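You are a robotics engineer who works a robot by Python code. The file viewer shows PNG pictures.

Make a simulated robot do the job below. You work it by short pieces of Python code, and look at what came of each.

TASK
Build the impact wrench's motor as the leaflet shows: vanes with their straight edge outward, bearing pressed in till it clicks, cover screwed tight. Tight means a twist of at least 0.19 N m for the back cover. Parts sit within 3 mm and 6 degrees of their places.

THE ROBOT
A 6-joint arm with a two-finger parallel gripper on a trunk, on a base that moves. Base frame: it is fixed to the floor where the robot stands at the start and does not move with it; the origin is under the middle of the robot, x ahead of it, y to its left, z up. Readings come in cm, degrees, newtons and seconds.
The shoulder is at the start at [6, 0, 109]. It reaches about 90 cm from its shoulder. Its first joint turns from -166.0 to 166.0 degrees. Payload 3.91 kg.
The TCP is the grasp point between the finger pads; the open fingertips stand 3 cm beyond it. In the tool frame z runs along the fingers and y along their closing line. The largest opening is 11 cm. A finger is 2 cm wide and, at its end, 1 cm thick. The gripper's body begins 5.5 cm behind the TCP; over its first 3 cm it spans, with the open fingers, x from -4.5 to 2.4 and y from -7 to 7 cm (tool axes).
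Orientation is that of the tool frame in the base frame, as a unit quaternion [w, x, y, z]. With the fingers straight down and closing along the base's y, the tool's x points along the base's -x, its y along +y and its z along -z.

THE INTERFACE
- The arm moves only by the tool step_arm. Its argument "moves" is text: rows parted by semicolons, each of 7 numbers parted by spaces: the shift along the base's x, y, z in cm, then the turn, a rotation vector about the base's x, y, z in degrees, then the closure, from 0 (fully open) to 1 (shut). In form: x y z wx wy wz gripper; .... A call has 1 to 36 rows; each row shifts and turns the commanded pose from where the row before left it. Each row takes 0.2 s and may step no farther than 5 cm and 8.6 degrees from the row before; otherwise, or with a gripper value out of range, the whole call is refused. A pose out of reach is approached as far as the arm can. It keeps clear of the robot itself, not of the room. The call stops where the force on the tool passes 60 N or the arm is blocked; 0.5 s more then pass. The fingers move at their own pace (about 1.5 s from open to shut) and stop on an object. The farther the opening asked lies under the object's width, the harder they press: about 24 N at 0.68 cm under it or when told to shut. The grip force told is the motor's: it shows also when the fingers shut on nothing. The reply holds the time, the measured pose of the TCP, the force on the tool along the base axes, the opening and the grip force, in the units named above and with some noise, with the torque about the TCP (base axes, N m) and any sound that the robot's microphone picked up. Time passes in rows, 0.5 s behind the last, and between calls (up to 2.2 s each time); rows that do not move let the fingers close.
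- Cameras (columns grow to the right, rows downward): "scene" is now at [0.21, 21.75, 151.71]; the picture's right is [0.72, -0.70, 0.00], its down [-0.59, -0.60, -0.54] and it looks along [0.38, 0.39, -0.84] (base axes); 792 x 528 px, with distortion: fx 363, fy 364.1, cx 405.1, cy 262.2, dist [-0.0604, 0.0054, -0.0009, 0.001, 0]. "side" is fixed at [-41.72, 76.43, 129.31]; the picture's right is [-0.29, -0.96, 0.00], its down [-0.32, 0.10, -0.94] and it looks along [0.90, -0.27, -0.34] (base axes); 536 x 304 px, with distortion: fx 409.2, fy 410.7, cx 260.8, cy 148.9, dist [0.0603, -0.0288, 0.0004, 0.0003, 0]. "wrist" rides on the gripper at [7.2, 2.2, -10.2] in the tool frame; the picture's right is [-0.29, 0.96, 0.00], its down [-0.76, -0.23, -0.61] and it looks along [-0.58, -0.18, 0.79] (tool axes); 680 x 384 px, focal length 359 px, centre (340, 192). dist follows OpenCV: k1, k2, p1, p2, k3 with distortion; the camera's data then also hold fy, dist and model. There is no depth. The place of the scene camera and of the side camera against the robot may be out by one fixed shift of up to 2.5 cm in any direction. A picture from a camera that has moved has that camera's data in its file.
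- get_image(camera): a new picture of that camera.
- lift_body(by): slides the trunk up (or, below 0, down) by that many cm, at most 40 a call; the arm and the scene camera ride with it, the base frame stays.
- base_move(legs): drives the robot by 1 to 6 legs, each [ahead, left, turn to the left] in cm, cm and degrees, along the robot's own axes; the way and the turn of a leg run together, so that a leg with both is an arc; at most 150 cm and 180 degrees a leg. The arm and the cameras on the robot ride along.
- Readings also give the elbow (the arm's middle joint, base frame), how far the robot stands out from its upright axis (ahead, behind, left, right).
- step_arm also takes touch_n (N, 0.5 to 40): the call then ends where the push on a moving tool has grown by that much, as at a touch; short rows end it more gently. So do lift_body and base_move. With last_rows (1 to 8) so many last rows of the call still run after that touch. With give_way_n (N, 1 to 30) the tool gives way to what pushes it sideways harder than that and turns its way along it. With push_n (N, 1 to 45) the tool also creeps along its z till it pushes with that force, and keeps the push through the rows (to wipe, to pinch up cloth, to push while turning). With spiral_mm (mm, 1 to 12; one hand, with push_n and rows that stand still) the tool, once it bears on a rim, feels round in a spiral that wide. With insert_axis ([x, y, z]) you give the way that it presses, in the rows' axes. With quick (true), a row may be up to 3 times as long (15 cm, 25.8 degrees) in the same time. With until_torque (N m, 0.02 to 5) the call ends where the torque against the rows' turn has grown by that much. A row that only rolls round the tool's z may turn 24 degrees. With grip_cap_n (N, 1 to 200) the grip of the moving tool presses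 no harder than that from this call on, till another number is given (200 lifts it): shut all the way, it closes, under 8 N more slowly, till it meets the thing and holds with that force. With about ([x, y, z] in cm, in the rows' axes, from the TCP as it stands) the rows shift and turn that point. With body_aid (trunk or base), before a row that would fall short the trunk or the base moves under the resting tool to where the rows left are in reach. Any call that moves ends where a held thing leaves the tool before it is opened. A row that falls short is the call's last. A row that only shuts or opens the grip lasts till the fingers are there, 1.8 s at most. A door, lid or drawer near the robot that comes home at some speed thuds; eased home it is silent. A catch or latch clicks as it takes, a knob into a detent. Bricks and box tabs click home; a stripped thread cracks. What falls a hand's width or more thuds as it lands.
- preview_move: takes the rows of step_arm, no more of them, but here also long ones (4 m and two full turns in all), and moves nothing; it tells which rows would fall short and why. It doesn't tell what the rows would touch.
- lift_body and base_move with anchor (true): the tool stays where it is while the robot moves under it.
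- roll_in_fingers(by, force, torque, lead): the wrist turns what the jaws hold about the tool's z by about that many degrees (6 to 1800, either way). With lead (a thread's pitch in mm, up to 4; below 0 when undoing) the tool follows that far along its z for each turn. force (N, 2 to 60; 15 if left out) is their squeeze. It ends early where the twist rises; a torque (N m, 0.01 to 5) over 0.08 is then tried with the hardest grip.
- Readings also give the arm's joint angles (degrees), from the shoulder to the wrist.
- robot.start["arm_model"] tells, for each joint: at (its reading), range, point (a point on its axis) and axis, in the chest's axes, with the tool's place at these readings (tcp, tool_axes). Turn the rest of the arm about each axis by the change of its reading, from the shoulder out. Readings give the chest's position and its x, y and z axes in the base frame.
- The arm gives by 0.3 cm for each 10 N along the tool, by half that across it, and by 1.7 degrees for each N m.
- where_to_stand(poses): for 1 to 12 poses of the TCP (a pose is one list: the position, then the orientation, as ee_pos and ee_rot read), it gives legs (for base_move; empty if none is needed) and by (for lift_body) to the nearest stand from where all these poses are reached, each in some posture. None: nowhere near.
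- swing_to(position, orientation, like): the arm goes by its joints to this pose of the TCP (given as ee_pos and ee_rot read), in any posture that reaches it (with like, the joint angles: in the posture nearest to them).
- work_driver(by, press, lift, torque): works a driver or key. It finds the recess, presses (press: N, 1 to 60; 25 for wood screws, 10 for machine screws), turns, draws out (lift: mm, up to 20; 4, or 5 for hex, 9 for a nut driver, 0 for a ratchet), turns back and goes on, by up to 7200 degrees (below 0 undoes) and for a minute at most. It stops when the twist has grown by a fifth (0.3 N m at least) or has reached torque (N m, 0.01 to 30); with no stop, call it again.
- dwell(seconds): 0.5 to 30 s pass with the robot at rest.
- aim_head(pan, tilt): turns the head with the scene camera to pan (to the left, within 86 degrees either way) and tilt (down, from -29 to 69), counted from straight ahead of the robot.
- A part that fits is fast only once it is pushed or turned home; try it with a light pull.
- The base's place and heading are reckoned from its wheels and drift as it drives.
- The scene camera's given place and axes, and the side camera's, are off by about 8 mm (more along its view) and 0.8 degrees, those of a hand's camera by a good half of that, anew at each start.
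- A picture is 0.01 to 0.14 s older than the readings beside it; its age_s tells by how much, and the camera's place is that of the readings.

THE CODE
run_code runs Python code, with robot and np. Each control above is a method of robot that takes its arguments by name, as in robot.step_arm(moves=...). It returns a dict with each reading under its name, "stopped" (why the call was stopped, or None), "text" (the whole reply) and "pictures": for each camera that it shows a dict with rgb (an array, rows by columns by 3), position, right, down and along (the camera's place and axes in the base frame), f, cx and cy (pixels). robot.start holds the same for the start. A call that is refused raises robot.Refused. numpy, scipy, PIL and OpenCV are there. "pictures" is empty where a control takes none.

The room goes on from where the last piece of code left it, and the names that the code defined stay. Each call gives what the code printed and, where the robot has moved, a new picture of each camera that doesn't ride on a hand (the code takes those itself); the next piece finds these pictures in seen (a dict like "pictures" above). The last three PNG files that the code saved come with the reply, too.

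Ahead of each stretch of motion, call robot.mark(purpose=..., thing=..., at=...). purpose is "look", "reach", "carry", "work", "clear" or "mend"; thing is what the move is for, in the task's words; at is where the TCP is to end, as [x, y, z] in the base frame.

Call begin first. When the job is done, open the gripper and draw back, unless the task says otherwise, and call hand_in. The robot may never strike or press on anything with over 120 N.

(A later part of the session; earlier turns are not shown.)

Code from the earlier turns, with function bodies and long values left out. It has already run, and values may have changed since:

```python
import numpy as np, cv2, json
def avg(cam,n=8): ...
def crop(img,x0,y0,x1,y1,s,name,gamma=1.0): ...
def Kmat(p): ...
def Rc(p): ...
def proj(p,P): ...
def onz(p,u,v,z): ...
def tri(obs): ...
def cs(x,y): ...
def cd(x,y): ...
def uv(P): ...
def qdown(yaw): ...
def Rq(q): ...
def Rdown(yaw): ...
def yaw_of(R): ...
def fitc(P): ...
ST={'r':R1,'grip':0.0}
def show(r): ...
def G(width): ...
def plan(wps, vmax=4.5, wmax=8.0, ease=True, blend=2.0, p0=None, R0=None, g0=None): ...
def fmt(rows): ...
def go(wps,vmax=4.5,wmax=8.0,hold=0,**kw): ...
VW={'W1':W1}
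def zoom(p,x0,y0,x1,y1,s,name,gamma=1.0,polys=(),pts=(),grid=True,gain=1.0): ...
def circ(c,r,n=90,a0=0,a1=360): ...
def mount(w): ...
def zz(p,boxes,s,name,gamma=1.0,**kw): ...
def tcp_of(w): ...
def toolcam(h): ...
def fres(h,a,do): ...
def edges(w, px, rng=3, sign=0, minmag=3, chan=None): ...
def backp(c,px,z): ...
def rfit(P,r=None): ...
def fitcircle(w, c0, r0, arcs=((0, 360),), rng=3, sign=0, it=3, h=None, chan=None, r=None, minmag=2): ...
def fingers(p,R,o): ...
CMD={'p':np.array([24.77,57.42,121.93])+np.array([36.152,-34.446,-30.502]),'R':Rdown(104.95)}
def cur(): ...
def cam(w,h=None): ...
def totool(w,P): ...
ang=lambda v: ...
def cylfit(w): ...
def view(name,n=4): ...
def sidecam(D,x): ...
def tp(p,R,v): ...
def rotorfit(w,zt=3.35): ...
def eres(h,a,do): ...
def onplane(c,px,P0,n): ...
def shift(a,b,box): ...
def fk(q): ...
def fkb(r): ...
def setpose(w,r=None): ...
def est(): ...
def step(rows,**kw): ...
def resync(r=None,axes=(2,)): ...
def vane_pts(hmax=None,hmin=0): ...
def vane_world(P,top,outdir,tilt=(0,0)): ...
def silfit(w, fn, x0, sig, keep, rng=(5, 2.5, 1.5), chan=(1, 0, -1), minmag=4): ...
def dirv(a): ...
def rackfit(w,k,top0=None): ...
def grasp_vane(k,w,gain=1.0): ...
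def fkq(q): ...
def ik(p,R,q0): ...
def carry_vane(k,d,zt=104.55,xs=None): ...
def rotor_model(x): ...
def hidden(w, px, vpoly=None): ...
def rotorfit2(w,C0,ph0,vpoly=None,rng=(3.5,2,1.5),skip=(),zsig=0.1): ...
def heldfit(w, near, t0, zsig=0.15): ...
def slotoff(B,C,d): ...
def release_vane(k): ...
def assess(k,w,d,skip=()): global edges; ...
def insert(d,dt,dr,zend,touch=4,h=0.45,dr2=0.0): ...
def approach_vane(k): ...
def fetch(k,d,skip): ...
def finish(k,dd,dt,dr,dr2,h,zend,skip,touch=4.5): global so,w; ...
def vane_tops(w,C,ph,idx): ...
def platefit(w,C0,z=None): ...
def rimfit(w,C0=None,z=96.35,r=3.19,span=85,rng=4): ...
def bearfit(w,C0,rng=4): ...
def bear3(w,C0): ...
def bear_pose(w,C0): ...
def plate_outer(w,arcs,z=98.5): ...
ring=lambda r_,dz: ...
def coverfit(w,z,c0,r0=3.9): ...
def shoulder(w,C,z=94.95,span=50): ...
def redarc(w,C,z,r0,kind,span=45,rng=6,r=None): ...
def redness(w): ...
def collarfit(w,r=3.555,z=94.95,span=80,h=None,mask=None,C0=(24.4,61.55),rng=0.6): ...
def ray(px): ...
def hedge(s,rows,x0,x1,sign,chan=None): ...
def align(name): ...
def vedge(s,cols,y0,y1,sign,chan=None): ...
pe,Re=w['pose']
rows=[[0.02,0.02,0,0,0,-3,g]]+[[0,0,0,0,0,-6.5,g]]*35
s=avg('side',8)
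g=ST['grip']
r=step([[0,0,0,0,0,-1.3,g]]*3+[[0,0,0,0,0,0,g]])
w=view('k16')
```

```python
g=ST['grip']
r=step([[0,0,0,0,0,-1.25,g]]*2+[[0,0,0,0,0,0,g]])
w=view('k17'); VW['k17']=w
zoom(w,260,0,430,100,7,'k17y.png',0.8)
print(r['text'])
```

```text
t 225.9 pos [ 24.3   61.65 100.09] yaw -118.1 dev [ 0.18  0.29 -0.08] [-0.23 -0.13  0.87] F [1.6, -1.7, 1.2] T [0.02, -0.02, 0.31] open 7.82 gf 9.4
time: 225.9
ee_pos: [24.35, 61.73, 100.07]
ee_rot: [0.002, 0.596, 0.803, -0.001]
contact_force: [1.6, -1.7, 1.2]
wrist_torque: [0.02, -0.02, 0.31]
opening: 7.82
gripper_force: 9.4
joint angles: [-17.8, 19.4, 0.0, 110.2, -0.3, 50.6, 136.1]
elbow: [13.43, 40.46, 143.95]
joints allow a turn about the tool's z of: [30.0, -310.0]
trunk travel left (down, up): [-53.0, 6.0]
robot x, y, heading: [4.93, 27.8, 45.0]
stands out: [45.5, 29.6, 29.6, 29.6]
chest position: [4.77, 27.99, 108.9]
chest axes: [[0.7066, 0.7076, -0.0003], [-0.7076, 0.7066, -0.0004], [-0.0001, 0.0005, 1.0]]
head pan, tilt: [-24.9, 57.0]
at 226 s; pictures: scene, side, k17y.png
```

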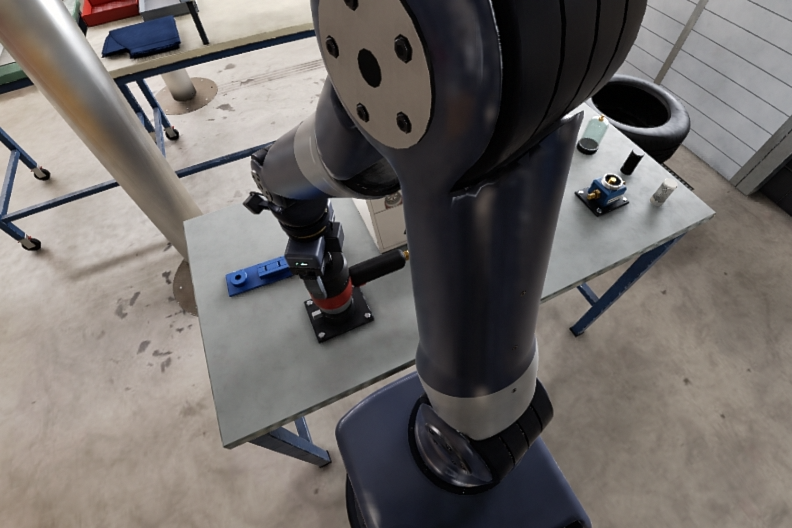

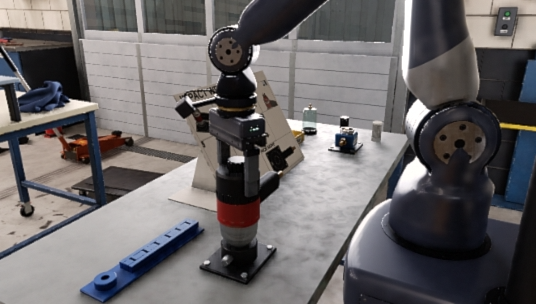

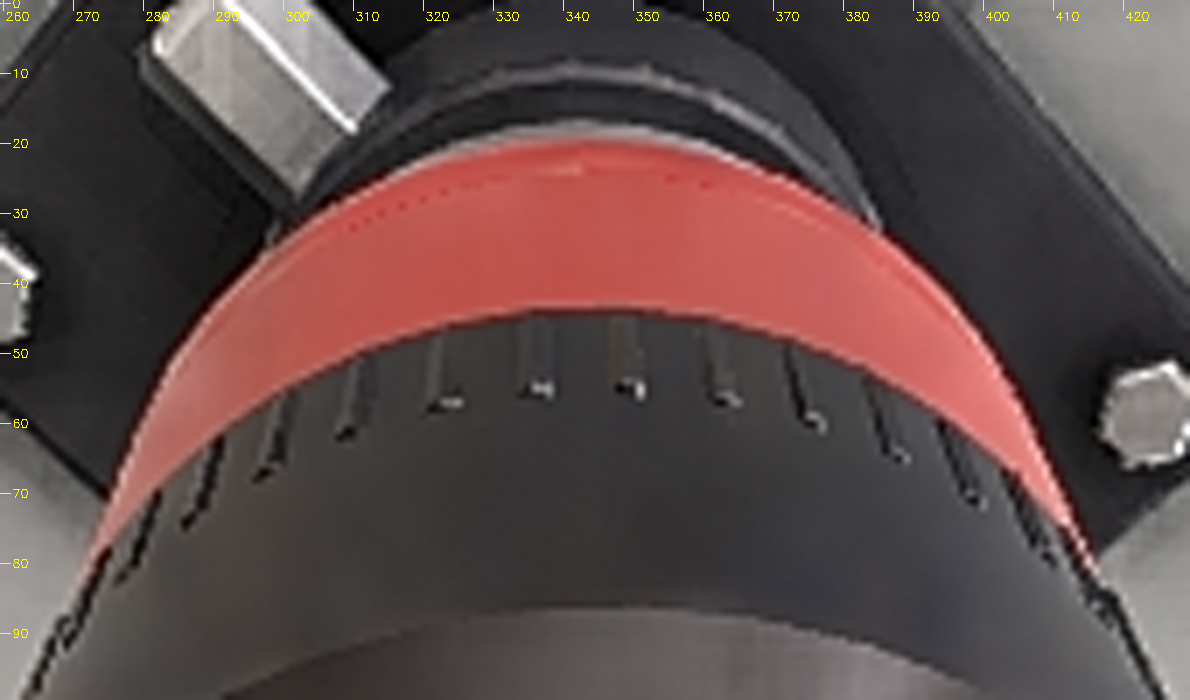

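```python
robot.mark(purpose='clear',thing='cover',at=[22.5,57.5,115.0])
p,R=cur(); go_=G(10.0)
rows=np.r_[[[0,0,0,0,0,0,go_]],plan([([p[0],p[1],108.0],None,0.0),([22.4,57.4,115.0],None,0.0)],vmax=3.5,g0=go_)]
r=step(rows,grip_cap_n=200)
w=view('k18'); VW['k18']=w
zoom(w,0,0,680,384,2,'k18a.png',0.8)
s=avg('side',8); VW['s_k18']=s
zoom(s,170,130,310,290,6,'s18.png',0.7)
sc=avg('scene',4)
zoom(sc,200,130,480,360,4,'sc18.png',0.8)
```

```text
t 228.2 pos [ 22.49  57.82 114.93] yaw -118.6 dev [ 0.09  0.42 -0.07] [-0.2  -0.19  0.36] F [-0.6, 0.0, 0.5] T [0.02, -0.02, 0.01] open 10.97 gf 0.0
at 228 s; pictures: scene, side, k18a.png, s18.png, sc18.png
```

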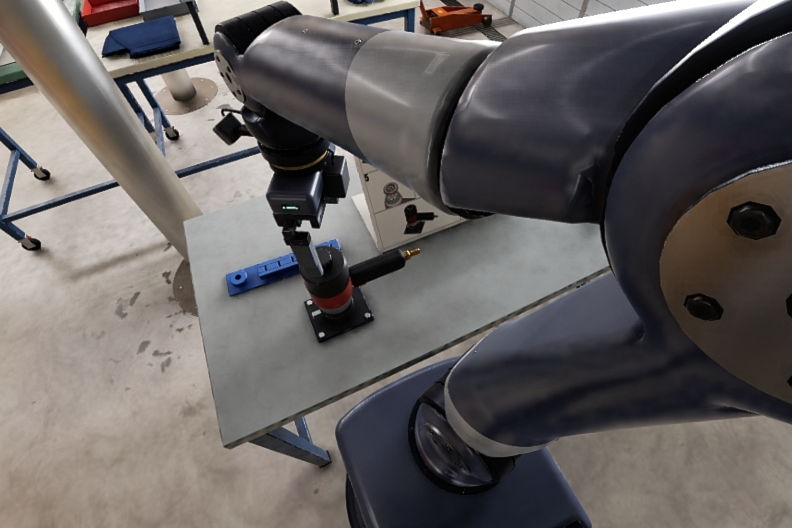

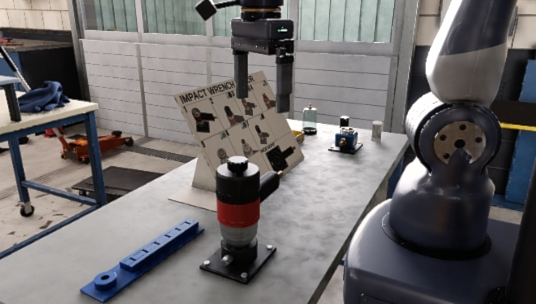

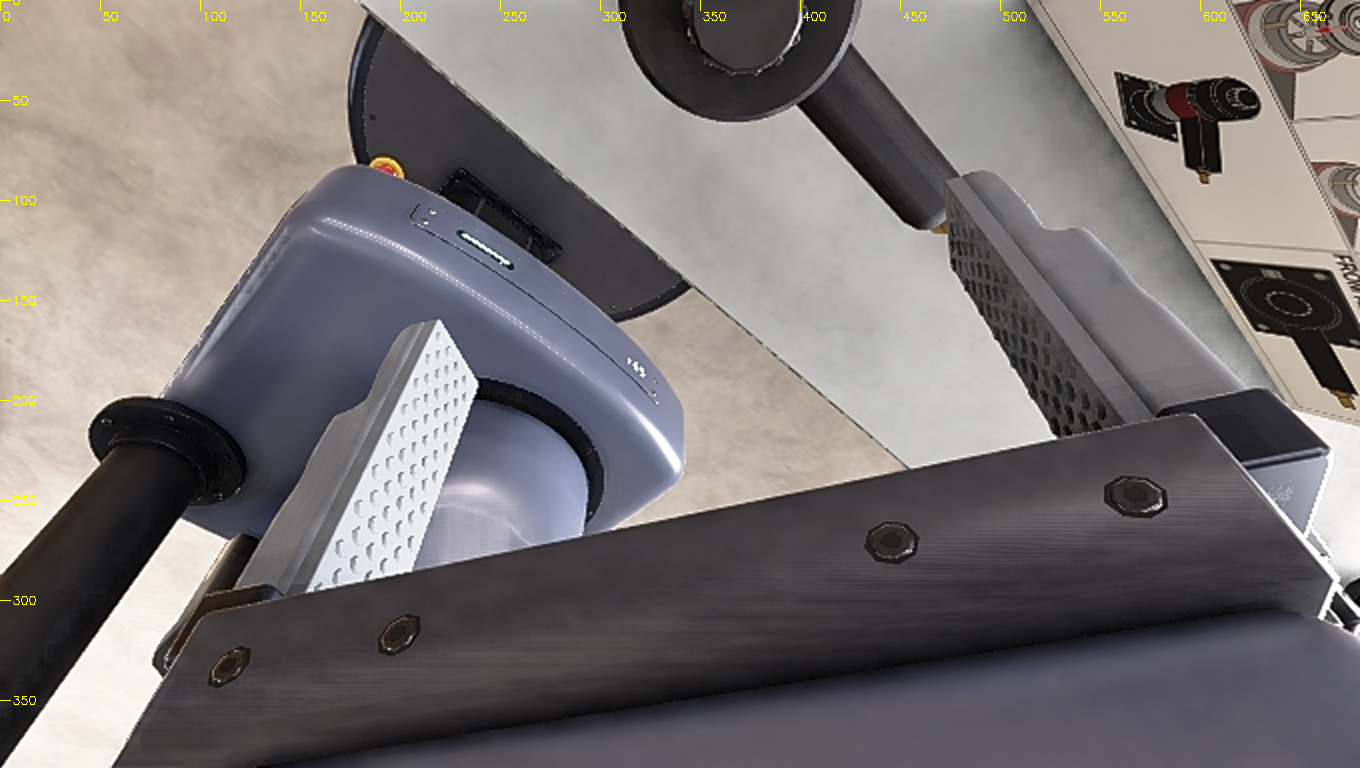

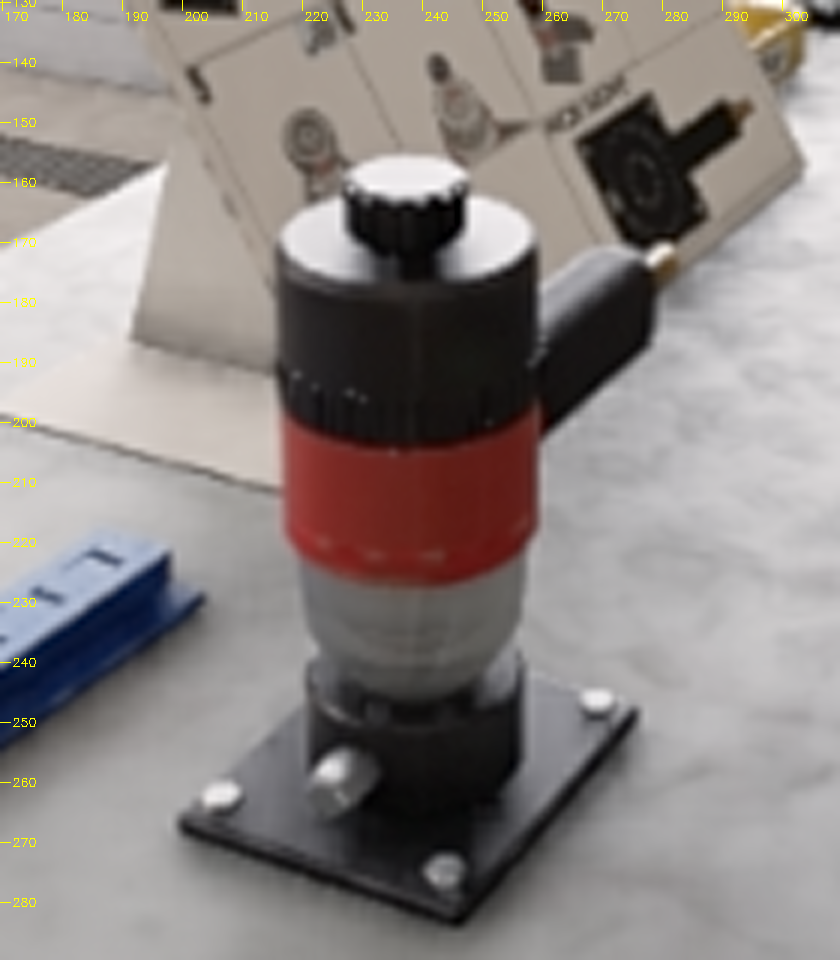

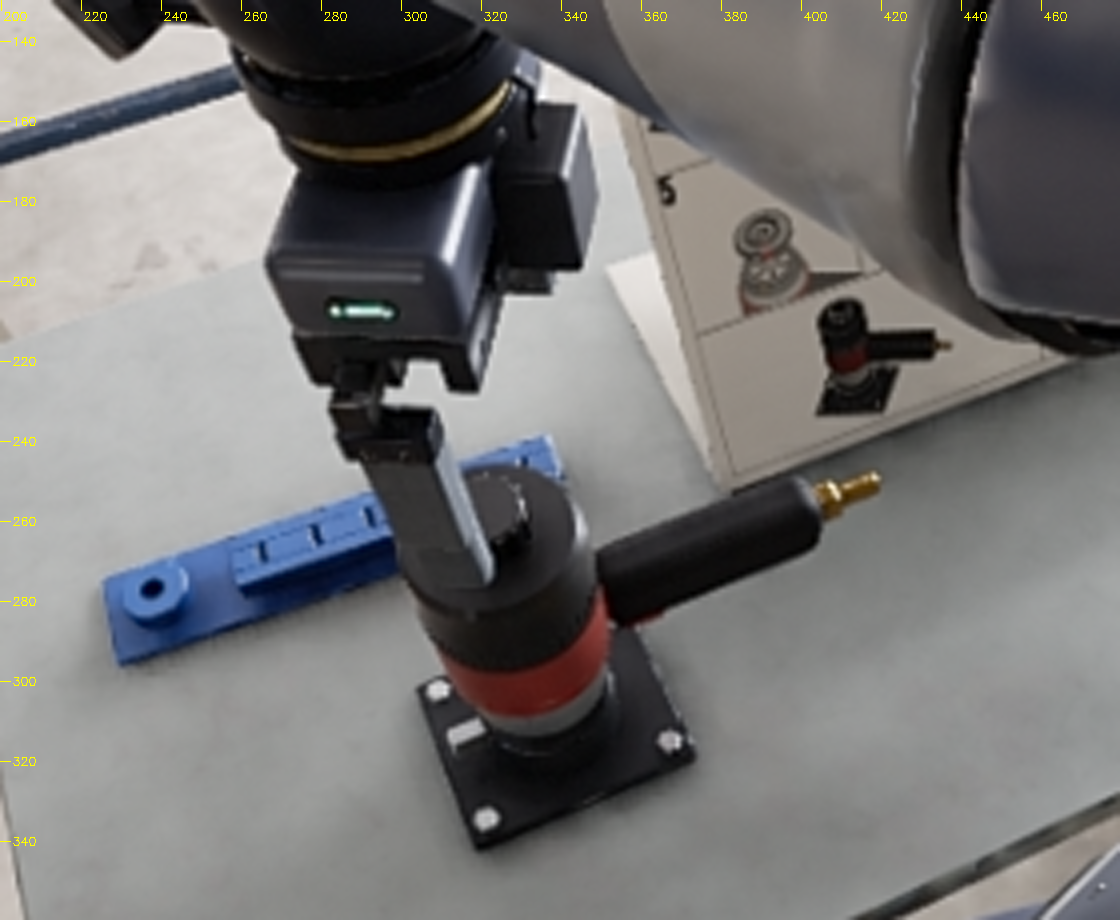

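Request:
hand_in()

```text
Handed in.
```

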